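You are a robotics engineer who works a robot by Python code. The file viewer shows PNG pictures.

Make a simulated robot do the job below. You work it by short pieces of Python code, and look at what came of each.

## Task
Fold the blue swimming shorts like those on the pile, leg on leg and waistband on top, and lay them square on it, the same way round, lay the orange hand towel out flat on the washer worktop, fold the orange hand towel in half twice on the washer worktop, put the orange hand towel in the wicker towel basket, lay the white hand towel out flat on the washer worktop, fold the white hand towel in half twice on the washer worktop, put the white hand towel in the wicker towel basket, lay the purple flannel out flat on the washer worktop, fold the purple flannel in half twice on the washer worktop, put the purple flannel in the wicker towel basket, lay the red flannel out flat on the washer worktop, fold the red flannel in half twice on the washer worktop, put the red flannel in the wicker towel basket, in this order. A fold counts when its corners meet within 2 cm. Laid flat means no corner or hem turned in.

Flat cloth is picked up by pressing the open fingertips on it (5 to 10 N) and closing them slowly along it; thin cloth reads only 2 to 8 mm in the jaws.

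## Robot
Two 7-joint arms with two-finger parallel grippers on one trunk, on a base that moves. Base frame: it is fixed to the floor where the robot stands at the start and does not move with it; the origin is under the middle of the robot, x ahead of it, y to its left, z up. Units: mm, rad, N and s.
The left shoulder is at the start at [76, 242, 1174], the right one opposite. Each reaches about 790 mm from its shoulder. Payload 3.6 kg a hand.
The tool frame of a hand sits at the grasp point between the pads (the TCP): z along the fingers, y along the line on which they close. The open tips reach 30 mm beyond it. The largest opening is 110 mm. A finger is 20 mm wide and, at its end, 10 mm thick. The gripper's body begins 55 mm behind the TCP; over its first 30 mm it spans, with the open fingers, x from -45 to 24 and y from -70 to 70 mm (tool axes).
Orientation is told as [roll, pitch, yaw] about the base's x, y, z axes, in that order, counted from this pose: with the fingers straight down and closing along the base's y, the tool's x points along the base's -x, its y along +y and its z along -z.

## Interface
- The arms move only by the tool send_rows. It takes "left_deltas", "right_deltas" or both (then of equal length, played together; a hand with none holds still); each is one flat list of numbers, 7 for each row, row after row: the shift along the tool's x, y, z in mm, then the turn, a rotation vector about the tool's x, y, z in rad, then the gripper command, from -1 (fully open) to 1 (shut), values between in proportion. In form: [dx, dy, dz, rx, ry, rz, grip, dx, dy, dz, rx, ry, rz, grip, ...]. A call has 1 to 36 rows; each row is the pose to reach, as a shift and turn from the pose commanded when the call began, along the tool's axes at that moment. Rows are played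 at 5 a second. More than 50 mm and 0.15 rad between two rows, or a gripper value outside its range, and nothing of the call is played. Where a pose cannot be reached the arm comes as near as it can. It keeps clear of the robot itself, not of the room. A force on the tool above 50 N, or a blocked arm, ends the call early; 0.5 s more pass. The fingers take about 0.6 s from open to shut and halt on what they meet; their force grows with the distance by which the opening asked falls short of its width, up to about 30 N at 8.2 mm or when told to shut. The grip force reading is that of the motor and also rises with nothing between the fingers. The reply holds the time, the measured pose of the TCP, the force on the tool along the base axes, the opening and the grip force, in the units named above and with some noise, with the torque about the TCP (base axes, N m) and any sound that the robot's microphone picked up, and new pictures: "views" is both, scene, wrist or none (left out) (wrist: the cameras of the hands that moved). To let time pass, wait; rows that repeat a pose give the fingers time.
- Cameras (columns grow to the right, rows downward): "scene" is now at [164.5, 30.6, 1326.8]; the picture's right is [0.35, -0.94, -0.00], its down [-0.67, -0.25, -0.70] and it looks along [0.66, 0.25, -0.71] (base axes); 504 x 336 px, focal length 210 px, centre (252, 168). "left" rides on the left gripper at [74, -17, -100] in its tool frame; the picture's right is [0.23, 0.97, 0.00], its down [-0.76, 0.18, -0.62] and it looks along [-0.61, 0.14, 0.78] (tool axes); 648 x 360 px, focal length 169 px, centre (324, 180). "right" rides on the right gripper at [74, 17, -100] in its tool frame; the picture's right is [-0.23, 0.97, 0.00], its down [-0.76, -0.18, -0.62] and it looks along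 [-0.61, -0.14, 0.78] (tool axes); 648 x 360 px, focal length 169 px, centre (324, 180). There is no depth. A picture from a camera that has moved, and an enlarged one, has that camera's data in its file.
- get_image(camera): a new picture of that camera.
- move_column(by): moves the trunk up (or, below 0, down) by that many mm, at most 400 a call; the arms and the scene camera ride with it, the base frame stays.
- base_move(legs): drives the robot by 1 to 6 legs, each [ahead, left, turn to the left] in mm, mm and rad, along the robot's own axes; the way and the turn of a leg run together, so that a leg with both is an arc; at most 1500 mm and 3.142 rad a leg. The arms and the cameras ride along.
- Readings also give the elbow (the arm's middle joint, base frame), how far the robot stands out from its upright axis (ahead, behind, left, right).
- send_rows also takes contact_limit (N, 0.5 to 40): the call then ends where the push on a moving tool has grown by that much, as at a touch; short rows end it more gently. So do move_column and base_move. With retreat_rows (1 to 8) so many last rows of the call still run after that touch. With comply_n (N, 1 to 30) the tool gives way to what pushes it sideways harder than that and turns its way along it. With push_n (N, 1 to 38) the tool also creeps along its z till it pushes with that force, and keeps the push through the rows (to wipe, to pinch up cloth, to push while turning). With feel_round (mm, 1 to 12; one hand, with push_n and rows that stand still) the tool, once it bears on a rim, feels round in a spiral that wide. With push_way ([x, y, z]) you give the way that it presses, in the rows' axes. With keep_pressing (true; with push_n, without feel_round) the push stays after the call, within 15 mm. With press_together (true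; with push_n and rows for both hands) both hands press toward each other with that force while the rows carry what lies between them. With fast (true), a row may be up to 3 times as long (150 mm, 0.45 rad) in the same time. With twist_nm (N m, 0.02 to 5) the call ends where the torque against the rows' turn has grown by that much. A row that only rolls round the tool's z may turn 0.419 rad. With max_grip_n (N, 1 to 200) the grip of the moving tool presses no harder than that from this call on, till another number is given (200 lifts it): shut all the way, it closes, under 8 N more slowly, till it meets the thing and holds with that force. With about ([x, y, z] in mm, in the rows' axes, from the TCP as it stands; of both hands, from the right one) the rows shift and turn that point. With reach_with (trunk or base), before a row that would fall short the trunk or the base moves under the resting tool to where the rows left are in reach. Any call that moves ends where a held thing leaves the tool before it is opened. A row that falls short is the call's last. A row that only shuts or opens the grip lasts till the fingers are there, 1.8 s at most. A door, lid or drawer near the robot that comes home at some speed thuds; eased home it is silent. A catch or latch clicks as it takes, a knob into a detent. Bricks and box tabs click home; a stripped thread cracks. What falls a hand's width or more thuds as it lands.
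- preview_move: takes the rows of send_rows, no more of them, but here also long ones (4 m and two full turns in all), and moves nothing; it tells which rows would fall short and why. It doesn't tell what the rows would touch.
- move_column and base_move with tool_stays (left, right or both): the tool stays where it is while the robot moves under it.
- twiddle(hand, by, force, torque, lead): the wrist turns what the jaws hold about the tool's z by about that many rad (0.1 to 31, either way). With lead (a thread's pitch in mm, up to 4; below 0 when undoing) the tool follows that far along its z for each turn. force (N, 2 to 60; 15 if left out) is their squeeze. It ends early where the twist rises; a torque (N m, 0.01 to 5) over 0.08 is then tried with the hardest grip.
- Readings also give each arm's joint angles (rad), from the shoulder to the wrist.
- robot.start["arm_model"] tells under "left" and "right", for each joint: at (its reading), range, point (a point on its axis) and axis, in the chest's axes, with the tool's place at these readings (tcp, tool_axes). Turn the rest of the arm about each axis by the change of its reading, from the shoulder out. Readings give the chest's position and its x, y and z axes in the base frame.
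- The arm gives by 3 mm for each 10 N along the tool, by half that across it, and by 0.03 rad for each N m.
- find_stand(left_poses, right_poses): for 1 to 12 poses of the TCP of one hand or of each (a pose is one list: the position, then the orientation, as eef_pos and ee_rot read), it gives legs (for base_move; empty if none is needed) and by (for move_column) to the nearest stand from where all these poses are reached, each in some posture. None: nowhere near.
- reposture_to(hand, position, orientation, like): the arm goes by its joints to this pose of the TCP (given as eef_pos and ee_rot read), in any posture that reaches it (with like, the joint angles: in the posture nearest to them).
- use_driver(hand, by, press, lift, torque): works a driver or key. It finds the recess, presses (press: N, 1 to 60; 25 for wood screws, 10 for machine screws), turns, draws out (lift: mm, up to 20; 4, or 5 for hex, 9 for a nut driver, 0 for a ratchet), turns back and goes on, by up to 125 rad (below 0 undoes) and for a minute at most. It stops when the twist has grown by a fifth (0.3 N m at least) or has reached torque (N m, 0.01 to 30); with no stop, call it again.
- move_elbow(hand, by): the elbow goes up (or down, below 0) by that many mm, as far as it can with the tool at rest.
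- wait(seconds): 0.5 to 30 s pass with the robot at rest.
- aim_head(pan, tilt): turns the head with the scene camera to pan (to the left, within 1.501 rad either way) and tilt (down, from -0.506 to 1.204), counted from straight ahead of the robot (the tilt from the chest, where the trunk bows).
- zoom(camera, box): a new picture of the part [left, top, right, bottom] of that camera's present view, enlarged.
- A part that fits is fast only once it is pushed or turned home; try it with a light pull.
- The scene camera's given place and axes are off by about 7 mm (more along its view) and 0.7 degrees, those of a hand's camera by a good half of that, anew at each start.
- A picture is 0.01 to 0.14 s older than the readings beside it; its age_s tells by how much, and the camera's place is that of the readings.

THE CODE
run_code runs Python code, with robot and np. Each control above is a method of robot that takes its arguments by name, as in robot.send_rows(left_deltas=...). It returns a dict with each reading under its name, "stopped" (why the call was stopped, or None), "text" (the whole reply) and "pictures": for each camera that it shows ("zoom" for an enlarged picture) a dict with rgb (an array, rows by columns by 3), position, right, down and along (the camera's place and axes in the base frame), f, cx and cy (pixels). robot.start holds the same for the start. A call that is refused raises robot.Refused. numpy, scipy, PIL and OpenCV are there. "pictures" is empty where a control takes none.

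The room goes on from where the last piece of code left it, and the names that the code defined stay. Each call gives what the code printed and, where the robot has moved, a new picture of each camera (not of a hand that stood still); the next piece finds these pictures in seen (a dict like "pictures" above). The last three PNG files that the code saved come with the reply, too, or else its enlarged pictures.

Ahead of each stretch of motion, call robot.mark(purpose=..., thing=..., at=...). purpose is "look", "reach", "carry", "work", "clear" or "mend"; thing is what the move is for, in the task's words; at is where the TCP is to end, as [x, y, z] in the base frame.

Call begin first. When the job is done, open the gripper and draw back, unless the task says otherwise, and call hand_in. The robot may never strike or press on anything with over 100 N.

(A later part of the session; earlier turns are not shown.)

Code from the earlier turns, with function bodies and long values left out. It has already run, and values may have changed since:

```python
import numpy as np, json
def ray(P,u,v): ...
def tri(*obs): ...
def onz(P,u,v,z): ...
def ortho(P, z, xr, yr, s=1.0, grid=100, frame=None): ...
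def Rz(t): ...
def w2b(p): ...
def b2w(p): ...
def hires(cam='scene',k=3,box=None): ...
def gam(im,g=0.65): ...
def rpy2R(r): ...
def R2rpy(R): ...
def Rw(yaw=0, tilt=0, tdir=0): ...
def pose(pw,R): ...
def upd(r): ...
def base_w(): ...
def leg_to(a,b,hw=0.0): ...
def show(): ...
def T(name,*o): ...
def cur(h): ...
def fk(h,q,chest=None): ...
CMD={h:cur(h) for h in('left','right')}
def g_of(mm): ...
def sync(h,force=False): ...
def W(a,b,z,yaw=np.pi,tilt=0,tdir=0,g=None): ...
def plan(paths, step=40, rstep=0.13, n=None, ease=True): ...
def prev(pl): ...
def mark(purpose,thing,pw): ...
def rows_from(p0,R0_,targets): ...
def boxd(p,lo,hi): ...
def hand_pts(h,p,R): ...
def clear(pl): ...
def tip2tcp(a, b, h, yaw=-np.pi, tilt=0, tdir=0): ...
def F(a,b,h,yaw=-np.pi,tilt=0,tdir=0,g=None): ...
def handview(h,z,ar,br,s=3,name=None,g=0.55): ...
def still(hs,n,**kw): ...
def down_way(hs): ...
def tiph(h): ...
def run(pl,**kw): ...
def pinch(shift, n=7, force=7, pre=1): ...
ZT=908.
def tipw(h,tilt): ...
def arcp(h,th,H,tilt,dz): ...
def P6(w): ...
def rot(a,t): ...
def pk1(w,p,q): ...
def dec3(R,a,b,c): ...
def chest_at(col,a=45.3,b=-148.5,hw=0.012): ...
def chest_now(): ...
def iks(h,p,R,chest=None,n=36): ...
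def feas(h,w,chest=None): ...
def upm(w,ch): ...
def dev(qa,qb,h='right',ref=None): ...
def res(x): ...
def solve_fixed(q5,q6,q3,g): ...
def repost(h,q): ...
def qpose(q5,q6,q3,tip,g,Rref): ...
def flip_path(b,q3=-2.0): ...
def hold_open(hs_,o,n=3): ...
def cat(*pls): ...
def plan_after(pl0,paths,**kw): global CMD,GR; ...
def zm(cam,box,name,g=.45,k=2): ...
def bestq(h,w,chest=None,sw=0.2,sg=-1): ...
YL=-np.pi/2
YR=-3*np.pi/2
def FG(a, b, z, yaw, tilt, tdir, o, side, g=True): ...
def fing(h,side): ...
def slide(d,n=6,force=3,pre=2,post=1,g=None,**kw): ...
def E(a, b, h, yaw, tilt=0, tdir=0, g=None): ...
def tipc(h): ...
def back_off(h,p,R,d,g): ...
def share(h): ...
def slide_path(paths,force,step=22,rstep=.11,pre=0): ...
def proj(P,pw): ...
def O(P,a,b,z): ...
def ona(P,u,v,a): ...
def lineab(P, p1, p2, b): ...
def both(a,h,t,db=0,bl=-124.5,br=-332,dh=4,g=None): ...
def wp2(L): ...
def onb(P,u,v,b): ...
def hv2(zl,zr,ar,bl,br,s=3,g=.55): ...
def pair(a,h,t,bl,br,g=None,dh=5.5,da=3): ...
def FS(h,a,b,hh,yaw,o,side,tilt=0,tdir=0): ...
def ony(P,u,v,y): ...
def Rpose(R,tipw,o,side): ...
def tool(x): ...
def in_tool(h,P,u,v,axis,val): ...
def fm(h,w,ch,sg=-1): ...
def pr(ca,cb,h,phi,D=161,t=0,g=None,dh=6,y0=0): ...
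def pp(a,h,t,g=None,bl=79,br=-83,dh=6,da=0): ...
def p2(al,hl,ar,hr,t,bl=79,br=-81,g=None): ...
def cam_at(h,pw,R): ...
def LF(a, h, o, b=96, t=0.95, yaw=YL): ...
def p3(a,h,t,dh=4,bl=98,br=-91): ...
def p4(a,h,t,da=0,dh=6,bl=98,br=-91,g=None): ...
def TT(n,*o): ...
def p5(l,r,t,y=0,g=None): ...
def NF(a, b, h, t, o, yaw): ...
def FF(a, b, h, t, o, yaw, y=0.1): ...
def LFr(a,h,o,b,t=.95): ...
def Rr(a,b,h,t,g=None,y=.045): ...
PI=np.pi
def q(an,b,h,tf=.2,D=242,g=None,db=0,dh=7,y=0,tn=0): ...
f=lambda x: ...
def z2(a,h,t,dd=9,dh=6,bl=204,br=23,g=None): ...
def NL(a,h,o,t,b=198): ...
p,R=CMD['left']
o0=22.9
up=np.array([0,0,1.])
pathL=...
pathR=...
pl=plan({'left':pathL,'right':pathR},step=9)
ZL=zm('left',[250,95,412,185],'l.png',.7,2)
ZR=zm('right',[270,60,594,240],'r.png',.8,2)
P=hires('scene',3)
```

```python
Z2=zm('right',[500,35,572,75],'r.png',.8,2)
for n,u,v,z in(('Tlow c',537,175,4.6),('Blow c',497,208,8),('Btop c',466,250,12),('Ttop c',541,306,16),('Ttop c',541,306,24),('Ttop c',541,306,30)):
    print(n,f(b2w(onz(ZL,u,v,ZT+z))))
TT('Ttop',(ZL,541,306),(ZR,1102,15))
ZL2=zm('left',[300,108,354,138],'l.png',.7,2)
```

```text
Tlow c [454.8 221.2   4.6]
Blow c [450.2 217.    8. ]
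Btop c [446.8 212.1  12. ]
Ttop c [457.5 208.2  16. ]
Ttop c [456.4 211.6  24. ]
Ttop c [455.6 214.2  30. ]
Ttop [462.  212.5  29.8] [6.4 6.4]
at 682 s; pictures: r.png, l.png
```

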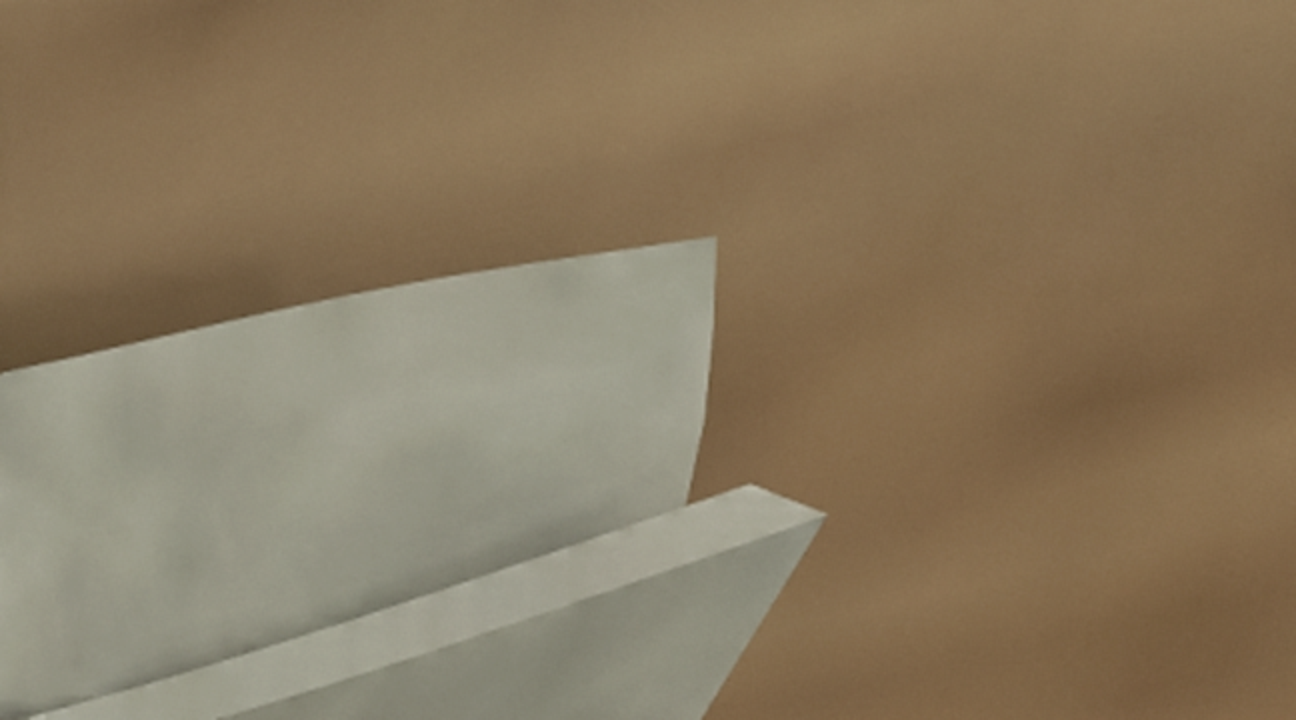

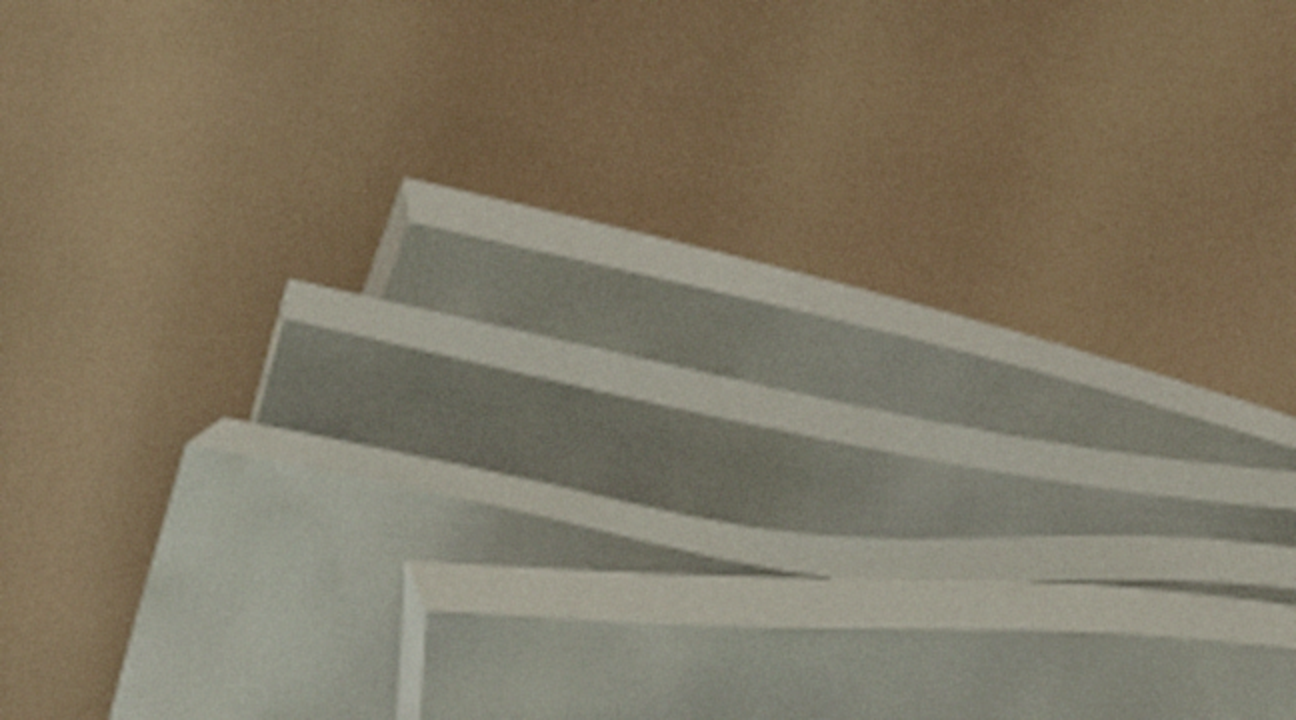

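```python
pl=plan({'left':[E(495,205,40,YL,.02,0,60),E(506,204,21,YL,0,0,60)],'right':[E(455,-15,90,-2*PI+.2,.2,0,70),E(425,-45,100,-2*PI+.5,.35,0,80)]},step=22)
mark('work','white hand towel',[506,204,ZT+46])
if prev(pl) and clear(pl):
    run(pl)
    run(still(['left'],4),push_n=6,push_way=down_way(['left']));show();print(tipc('left'))
    pl=plan({'left':[E(508,202,36,YL,0,0,66),E(524,180,45,YL,0,0,104)]},step=18);run(pl)
    ZL0=ZL;ZL=zm('left',[216,60,432,180],'l.png',.7,2)
    P=hires('scene',3);gam(ortho(P,ZT+10,(380,700),(-80,320),3,grid=50,frame=w2b),.9).save('o.png')
    ZR=zm('right',[432,40,648,160],'r.png',.8,2)
```

```text
7 rows: every row is in reach
clearances {'hands': 63}
t 684.5 stopped None base [4.39750e+01 1.14373e+02 4.00000e-03] chest [  49.  116. 1426.] pitch 0.017 travel [-539.0, 224.0]
left [506.9 204.3 955. ] z [-0.  0. -1.] y [ 1.  0. -0.] F [-0.8  0.2  3.3] open 59.7 gf 0.1 elb [ 319.  401. 1244.] q [0.949, 0.227, -1.438, 1.091, 1.459, -1.517, -0.227]
right [ 414.3  -44.4 1037.2] z [ 0.34  0.   -0.94] y [-0.45  0.88 -0.16] F [ 0.3 -0.1  0.4] open 80.4 gf 0.1 elb [ 190. -284. 1184.] q [0.41, 0.611, -0.927, 2.065, 1.011, -1.922, 1.141]
[506.9 204.4  17. ]
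at 686 s; pictures: scene, right, left, l.png, o.png, r.png
```

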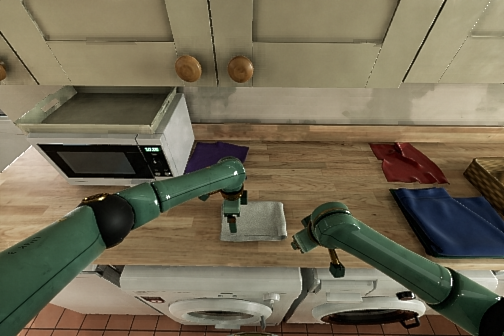

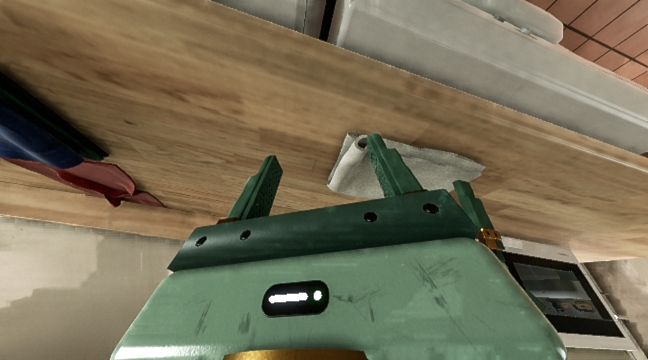

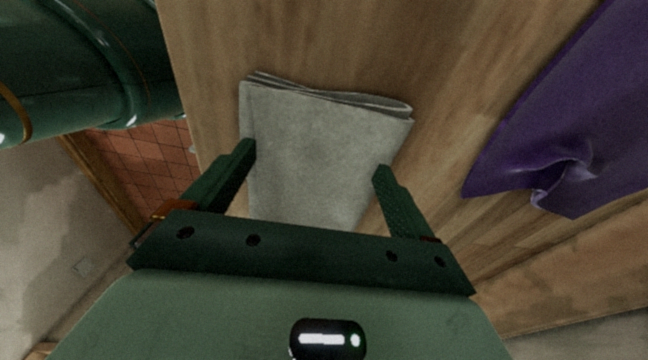

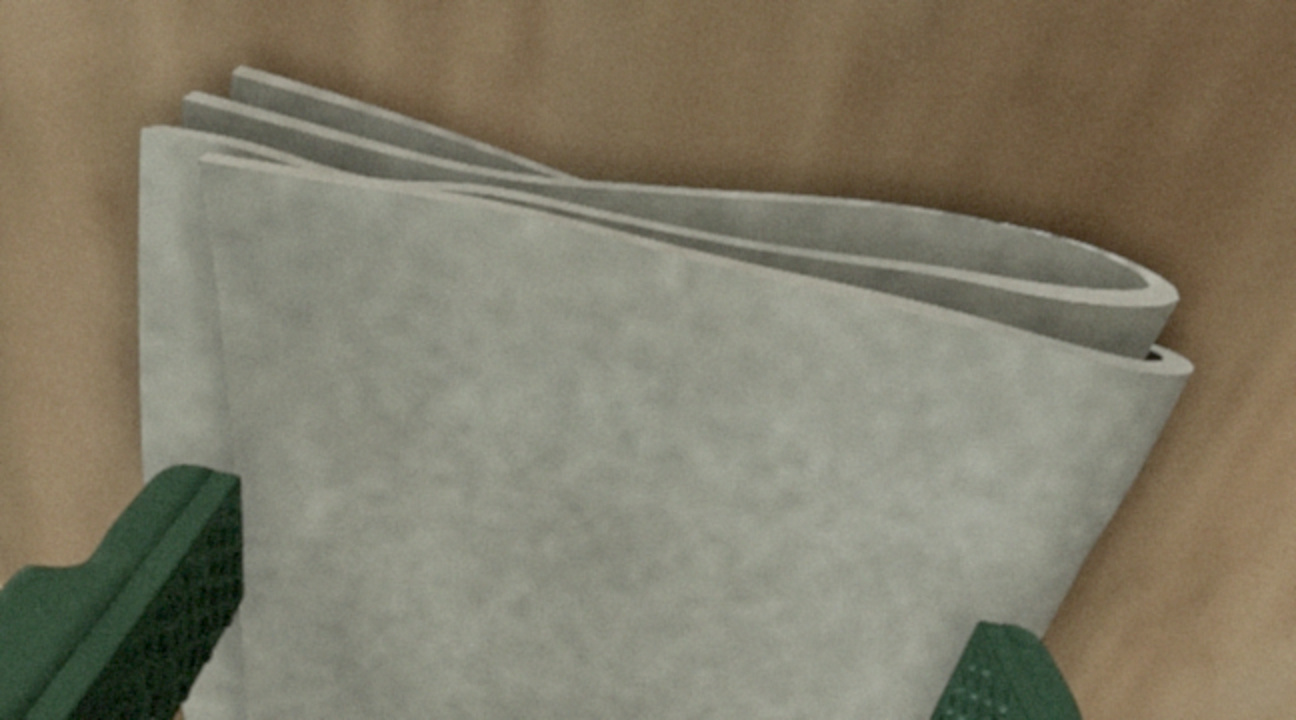

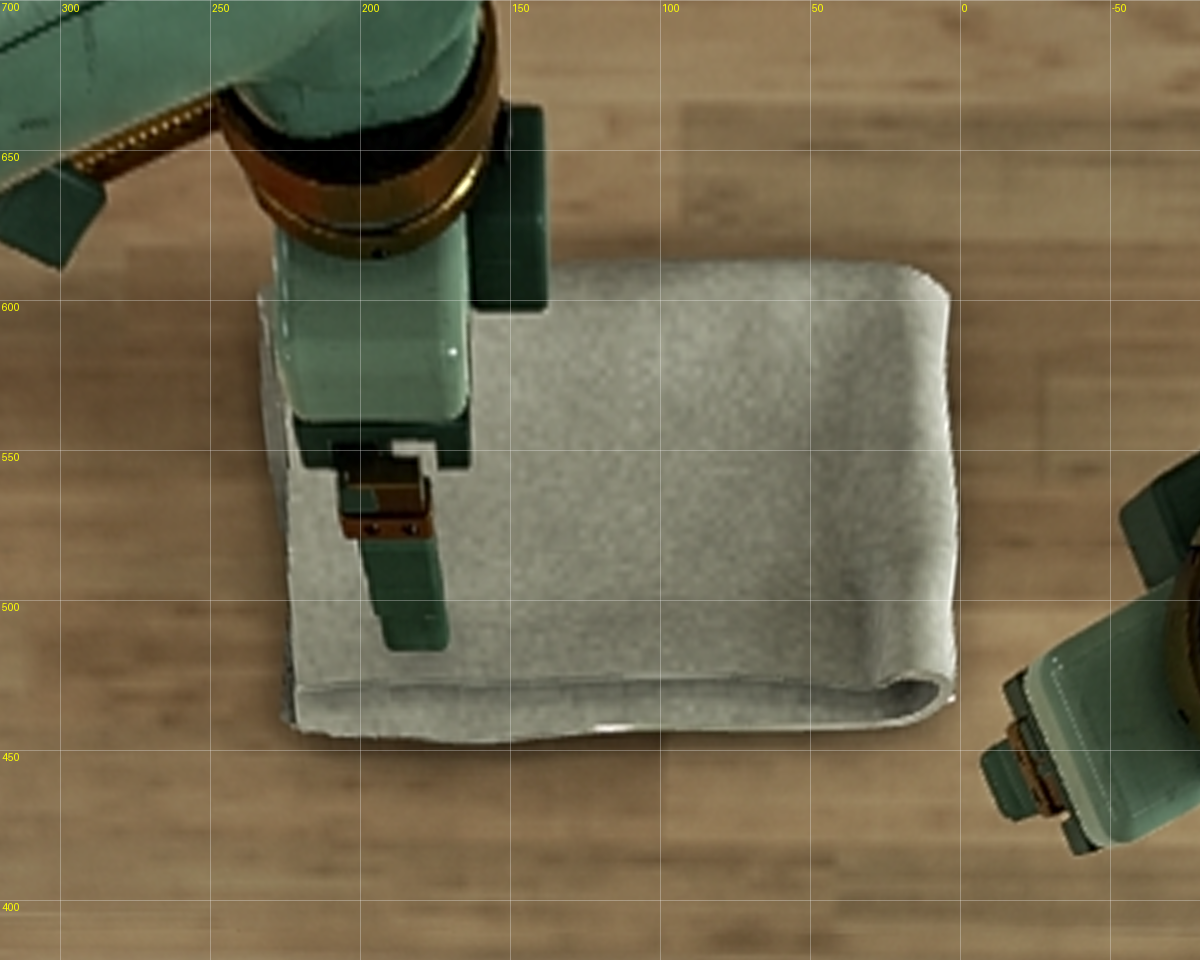

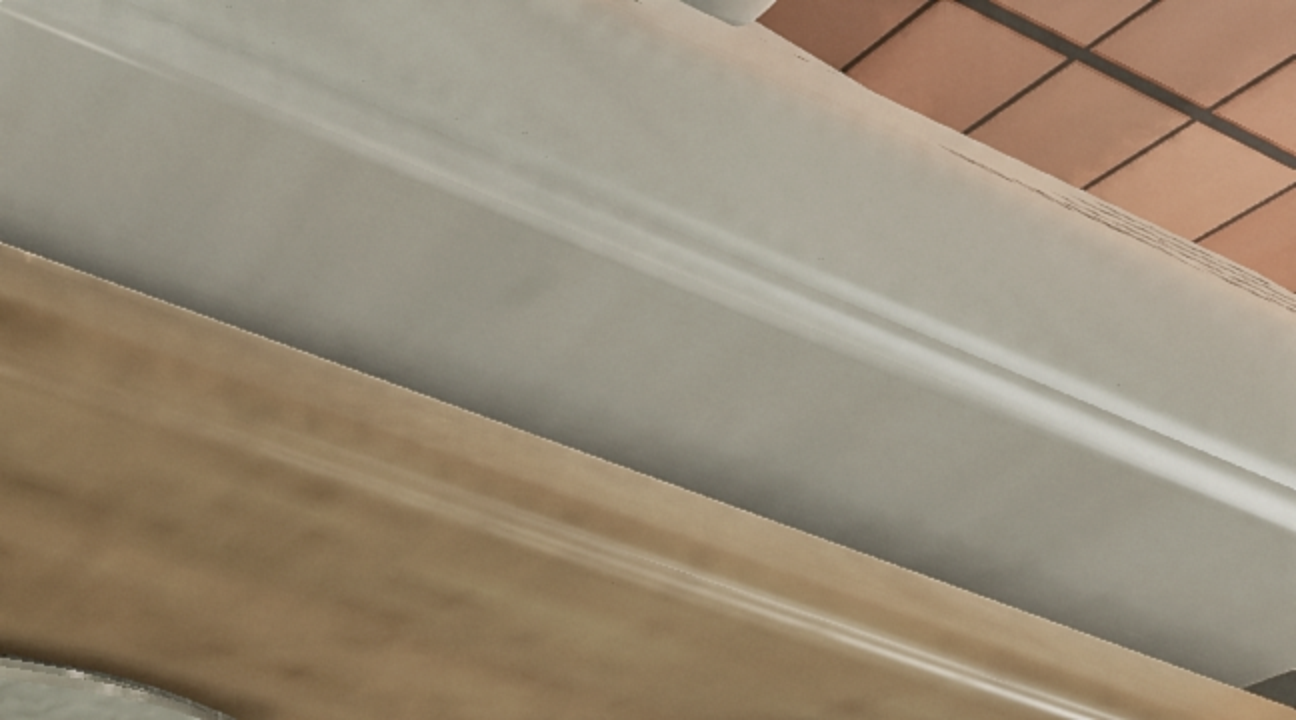

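```python
C={}
C['Tlow']=TT('Tlow',(ZL0,537,170),(ZL,236,73));C['Blow']=TT('Blow',(ZL0,497,203),(ZL,187,97));C['Btop']=TT('Btop',(ZL0,470,247),(ZL,147,128));C['Ttop']=TT('Ttop',(ZL0,538,300),(ZL,204,159))
import itertools
for a_,b_ in itertools.combinations(C,2): print(a_,b_,np.linalg.norm(C[a_]-C[b_]).round(1),np.linalg.norm((C[a_]-C[b_])[:2]).round(1))
ZR=zm('right',[440,150,512,190],'r.png',.8,2);ZS=zm('scene',[212,226,242,246],'s.png',.8,2.5);ZL3=zm('left',[232,64,304,104],'l.png',.7,2)
```

```text
Tlow [454.4 222.2   6.2] [0.1 0.1]
Blow [449.6 218.9  11.8] [0.2 0.2]
Btop [446.7 215.3  19. ] [0.1 0.1]
Ttop [455.9 214.1  25.9] [0.9 0.9]
Tlow Blow 8.1 5.8
Tlow Btop 16.5 10.4
Tlow Ttop 21.4 8.3
Blow Btop 8.6 4.6
Blow Ttop 16.2 8.0
Btop Ttop 11.6 9.3
at 686 s; pictures: r.png, s.png, l.png
```

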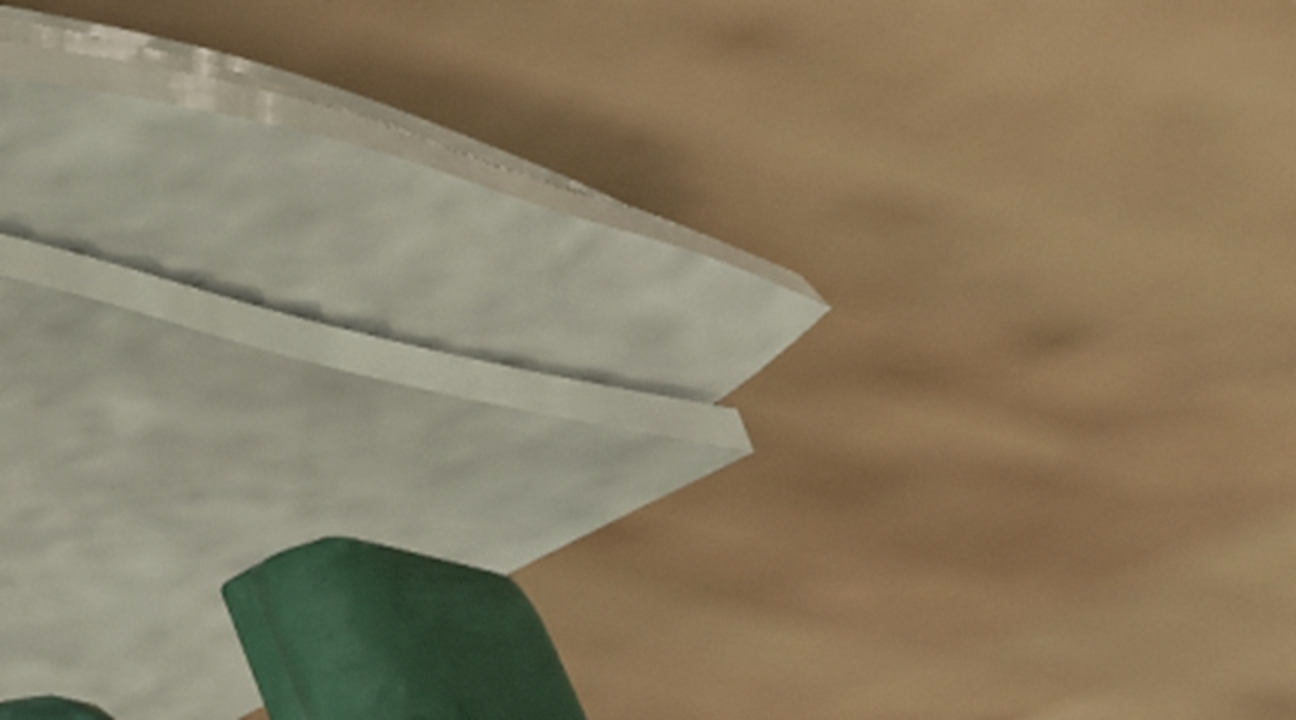

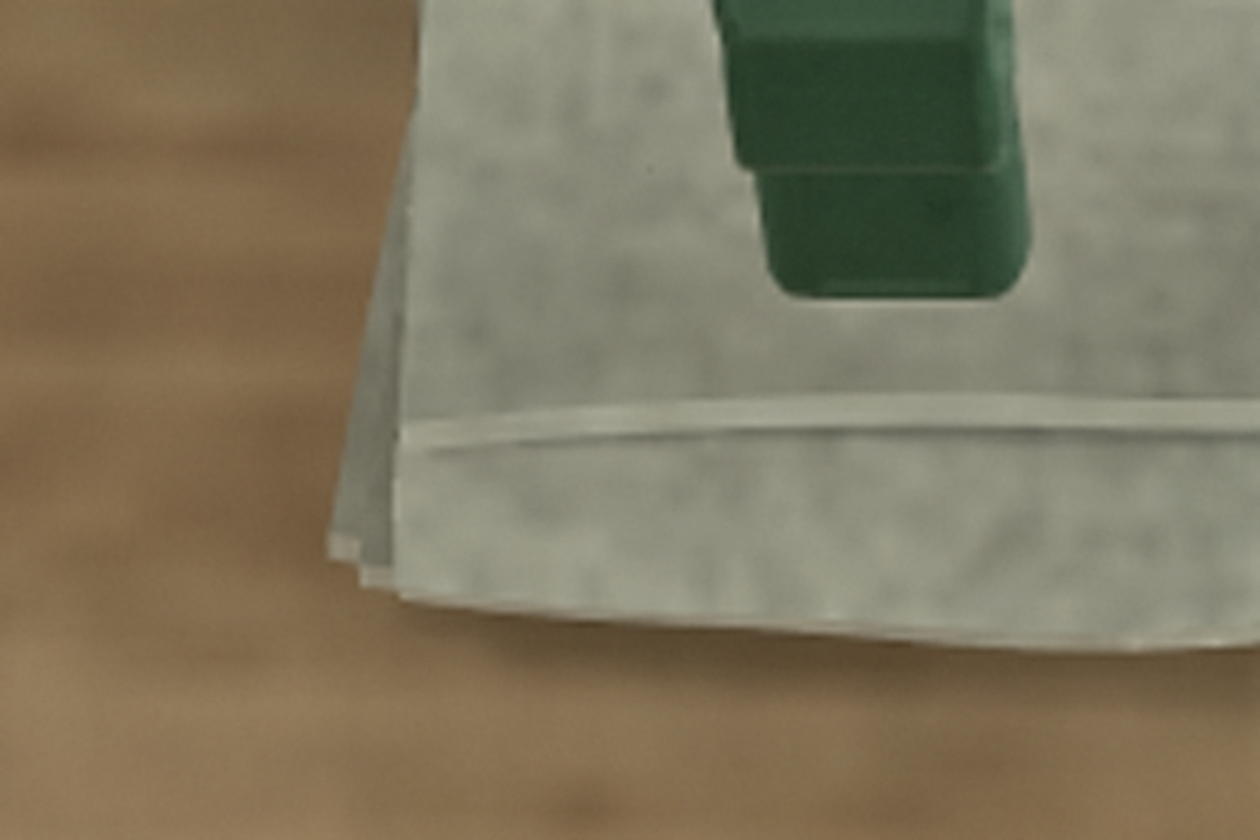

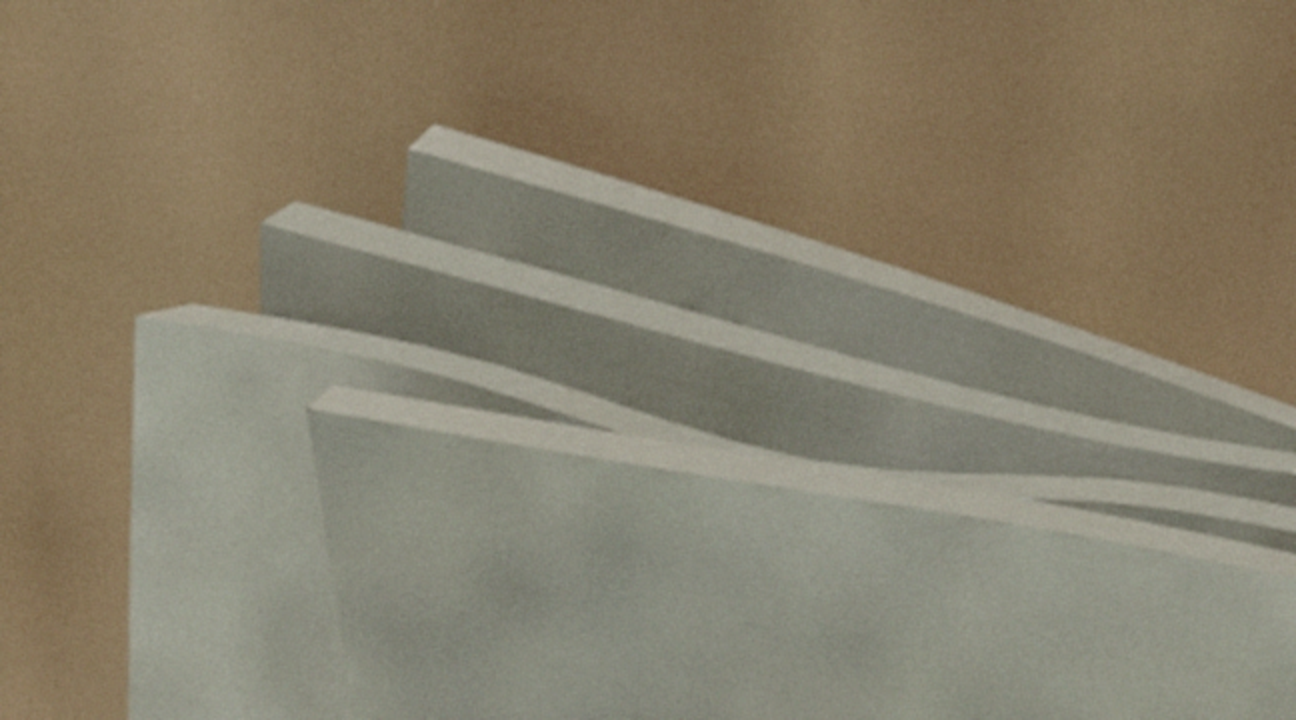

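```python
A={}
A['Tlow']=TT('Tlow',(ZL3,422,137),(ZS,330,548));A['Blow']=TT('Blow',(ZL3,279,214),(ZS,360,578));A['Btop']=TT('Btop',(ZL3,163,312),(ZS,400,597));A['Ttop']=TT('Ttop',(ZL3,320,398),(ZS,402,438))
for a_,b_ in itertools.combinations(A,2): print(a_,b_,np.linalg.norm(A[a_]-A[b_]).round(1),np.linalg.norm((A[a_]-A[b_])[:2]).round(1))
TT('Btop',(ZL3,163,312),(ZR,815,292));TT('Ttop',(ZL3,320,398),(ZR,745,430))
```

```text
Tlow [457.5 224.7  16.5] [0.4 0.4]
Blow [452.8 221.2  21. ] [0.4 0.4]
Btop [449.4 217.2  25.1] [0.4 0.4]
Ttop [458.6 217.3  33.5] [0.2 0.2]
Tlow Blow 7.3 5.8
Tlow Btop 14.0 11.1
Tlow Ttop 18.6 7.5
Blow Btop 6.7 5.3
Blow Ttop 14.3 7.0
Btop Ttop 12.5 9.3
Btop [452.4 214.   22.6] [4.4 4.4]
Ttop [461.6 214.2  30.7] [4.4 4.4]
at 686 s; pictures: none, as the robot has not moved
```

```python
for b in (50,80,110):
    pl=plan({'right':[E(370,b-40,70,YR,.7,0,90),LFr(322,-32,90,b),LFr(377,-29,88,b),LFr(381,13,13,b),Rr(410,b-20,150,.65),Rr(440,b-60,280,.45)]},step=40);print(b);prev(pl)
def rp(phi,ca,cb,h=16): 
    o=Rz(phi)@np.array([-9,54,0]);return E(ca+o[0],cb+o[1],h,YL+phi,0,0,80)
path=[rp(.38,524,108),rp(.76,517,103),rp(1.14,510,97),rp(1.51,500,90),rp(1.51,463,80)]
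pl=plan({'left':[E(520,165,20,YL,0,0,80)]+path},step=22,rstep=.1);prev(pl)
print([ (b2w(p)-[0,0,ZT+30]).round()[:2].tolist() for p,R,g in pl['left']])
```

```text
50
23 rows: every row is in reach
80
23 rows: every row is in reach
110
23 rows: every row is in reach
20 rows: every row is in reach
[[522.0, 172.0], [519.0, 164.0], [515.0, 160.0], [508.0, 158.0], [500.0, 157.0], [494.0, 154.0], [488.0, 149.0], [482.0, 144.0], [476.0, 139.0], [471.0, 133.0], [467.0, 127.0], [463.0, 121.0], [459.0, 115.0], [456.0, 108.0], [453.0, 101.0], [450.0, 94.0], [447.0, 86.0], [435.0, 79.0], [418.0, 76.0], [409.0, 74.0]]
at 686 s; pictures: scene
```

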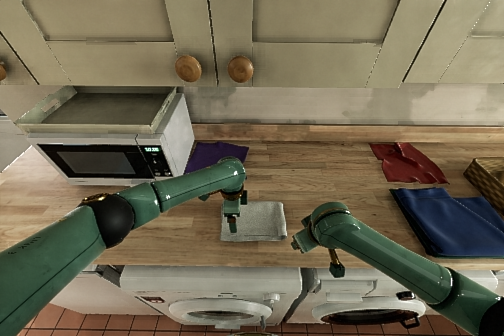

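```python
upd(robot.wait(seconds=1.0))
pl=plan({'left':[E(521,168,32,YL,0,0,86),E(520,165,19,YL,0,0,80)],'right':[E(395,-60,88,-2*PI+.95,.55,0,86),E(365,-65,70,-2*PI+1.35,.72,0,90)]},step=22)
mark('reach','white hand towel',[520,165,ZT+46])
path=[rp(.38,524,111),rp(.76,517,111),rp(1.14,510,110),rp(1.51,500,109),rp(1.51,463,108)]
pl2=plan_after({'left':pl['left']},{'left':path},step=22,rstep=.1)
chk={'left':pl2['left'],'right':pl['right']+[pl['right'][-1]]*(len(pl2['left'])-len(pl['right']))}
if prev(pl) and clear(chk):
    run(pl)
    mark('carry','white hand towel',[409,102,ZT+46])
    slide_path({'left':path},4,step=22,rstep=.1,pre=3);show();print(tipc('left'))
    P=hires('scene',3);gam(ortho(P,ZT+10,(300,640),(-80,320),3,grid=50,frame=w2b),.9).save('o.png')
    ZL=zm('left',[216,60,432,180],'l.png',.7,2);PR=hires('right',2);gam(PR['rgb'],.8).save('r.png')
```

```text
9 rows: every row is in reach
clearances {'hands': 73}
22 rows: every row is in reach
t 694.3 stopped None base [4.39750e+01 1.14373e+02 4.00000e-03] chest [  50.  116. 1426.] pitch 0.018 travel [-539.0, 224.0]
left [409.9 102.  954.6] z [ 0. -0. -1.] y [ 0.05  1.   -0.  ] F [ 2.  -0.3  3.8] open 79.5 gf 0.1 elb [ 292.  360. 1206.] q [0.798, 0.094, -1.424, 1.318, 1.312, -1.71, 1.682]
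right [ 345.4  -64.7 1001.6] z [ 0.66  0.   -0.75] y [-0.73  0.22 -0.64] F [ 0.7 -0.   0.6] open 89.4 gf 0.0 elb [ 144. -337. 1207.] q [0.311, 0.834, -1.347, 2.204, 0.202, -1.583, 0.604]
[409.9 102.   16.6]
at 694 s; pictures: scene, right, left, o.png, l.png, r.png
```

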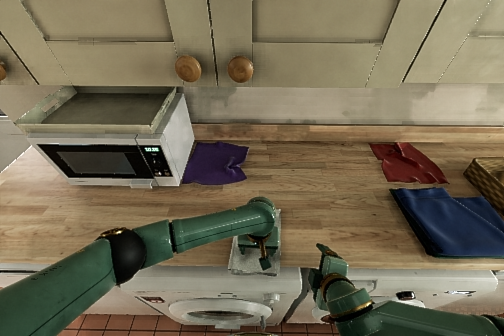

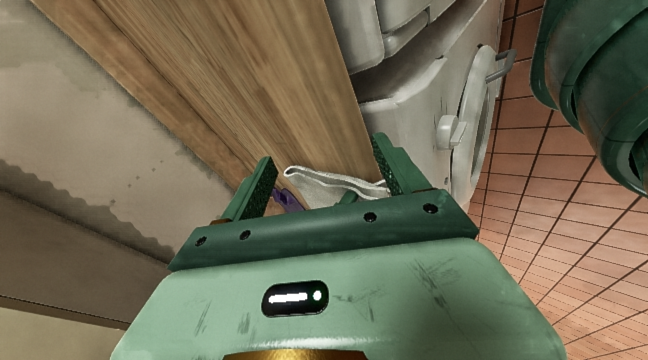

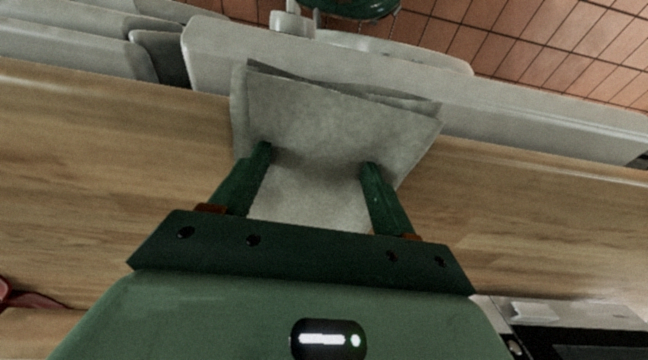

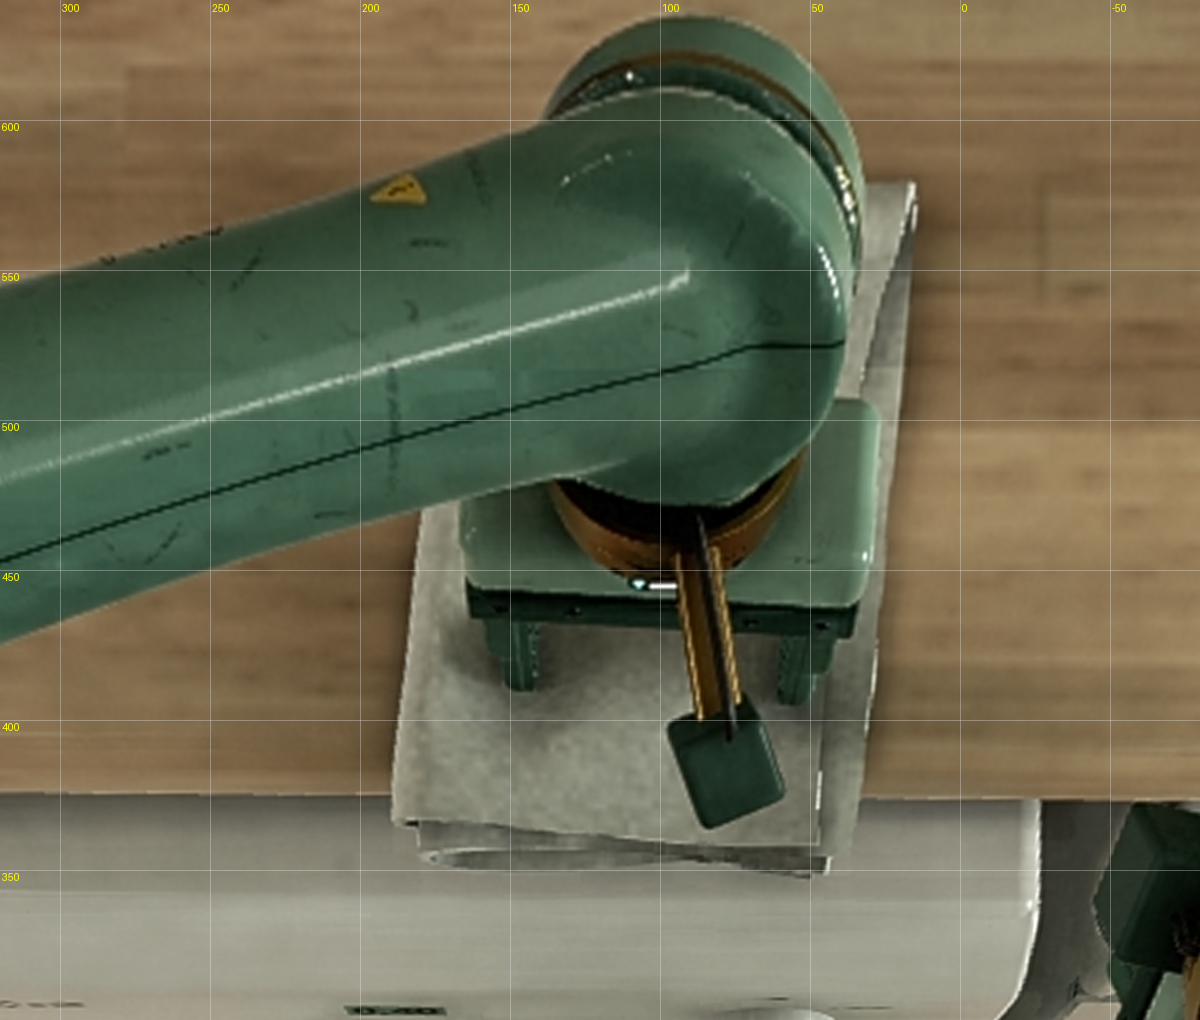

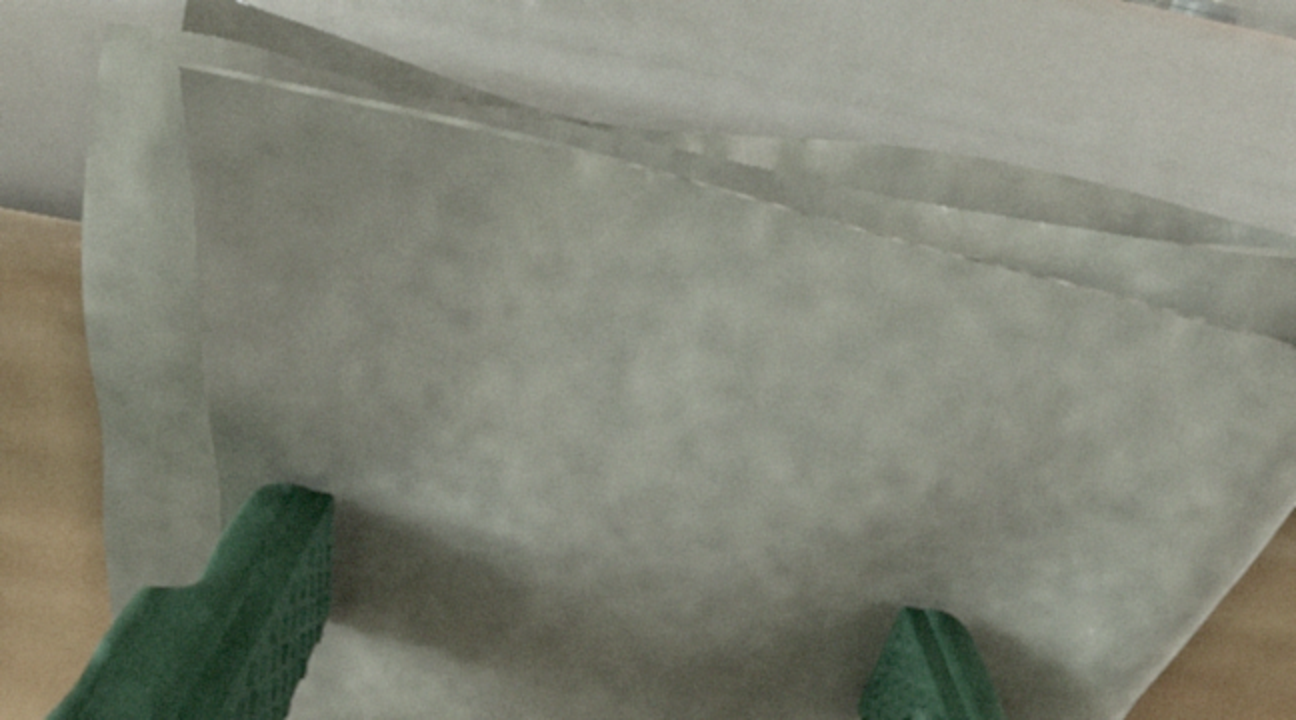

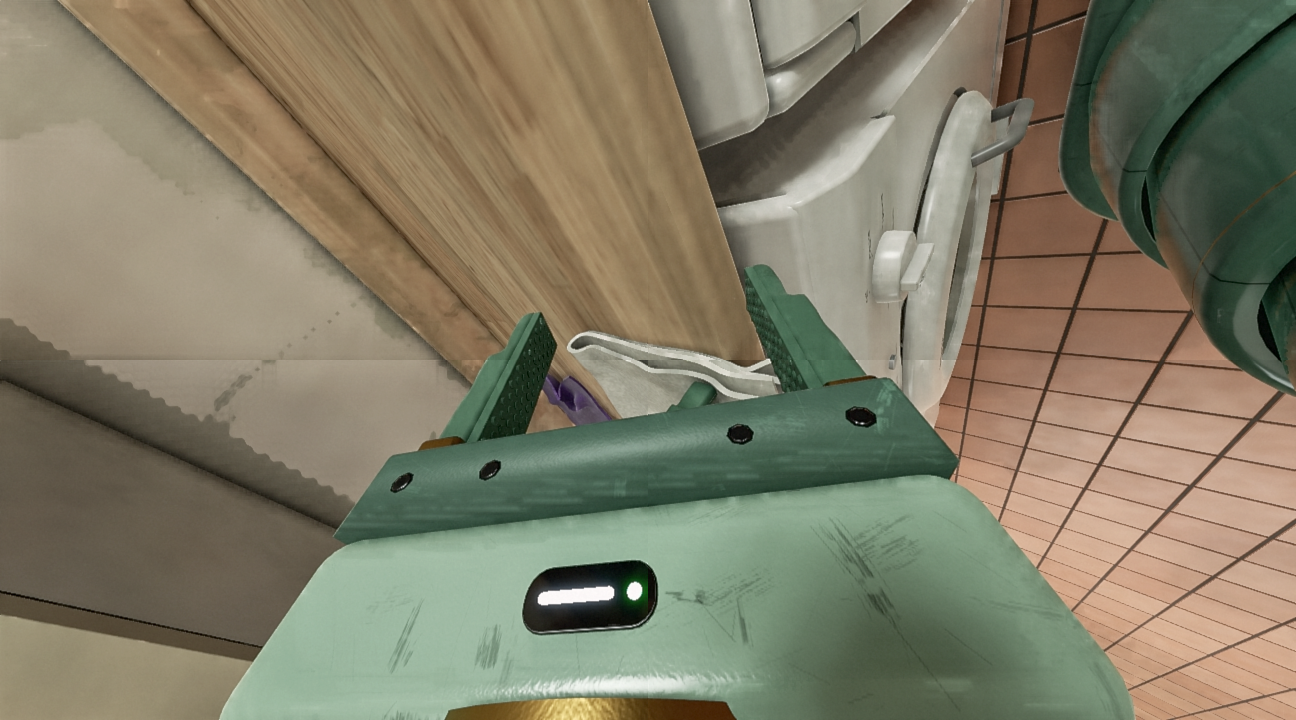

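```python
pl=plan({'left':[E(410,104,45,-.06,0,0,80),E(405,190,110,-.3,.1,0,80),E(400,300,150,-.6,.25,0,80)],'right':[E(355,-55,62,-2*PI+1.42,.78,0,90),E(338,15,30,YR,.9,0,90),LFr(325,-30,90,110)]},step=30)
mark('reach','white hand towel',[327,110,ZT+24])
if prev(pl) and clear(pl):
    run(pl);show()
    P=hires('scene',3);gam(ortho(P,ZT+10,(300,640),(-80,320),3,grid=50,frame=w2b),.9).save('o.png')
    ZR=zm('right',[216,60,432,180],'r.png',.8,2);PL=hires('left',2);gam(PL['rgb'],.8).save('l.png')
```

```text
10 rows: every row is in reach
clearances {'hands': 73}
t 696.8 stopped None base [4.39750e+01 1.14373e+02 4.00000e-03] chest [  50.  116. 1426.] pitch 0.017 travel [-539.0, 224.0]
left [ 392.9  299.7 1085.6] z [ 0.24  0.   -0.97] y [0.55 0.82 0.14] F [ 0.2 -0.3  0.1] open 79.6 gf 0.1 elb [ 247.  571. 1283.] q [0.892, 0.836, -1.358, 2.203, 1.358, -1.836, 1.286]
right [327.  110.8 933. ] z [ 0.81 -0.   -0.58] y [-0.58  0.   -0.81] F [0.2 0.4 0.3] open 89.4 gf 0.0 elb [ 145. -165. 1124.] q [0.257, 0.222, -1.541, 1.597, -0.202, -1.688, 0.623]
at 697 s; pictures: scene, right, left, o.png, r.png, l.png
```

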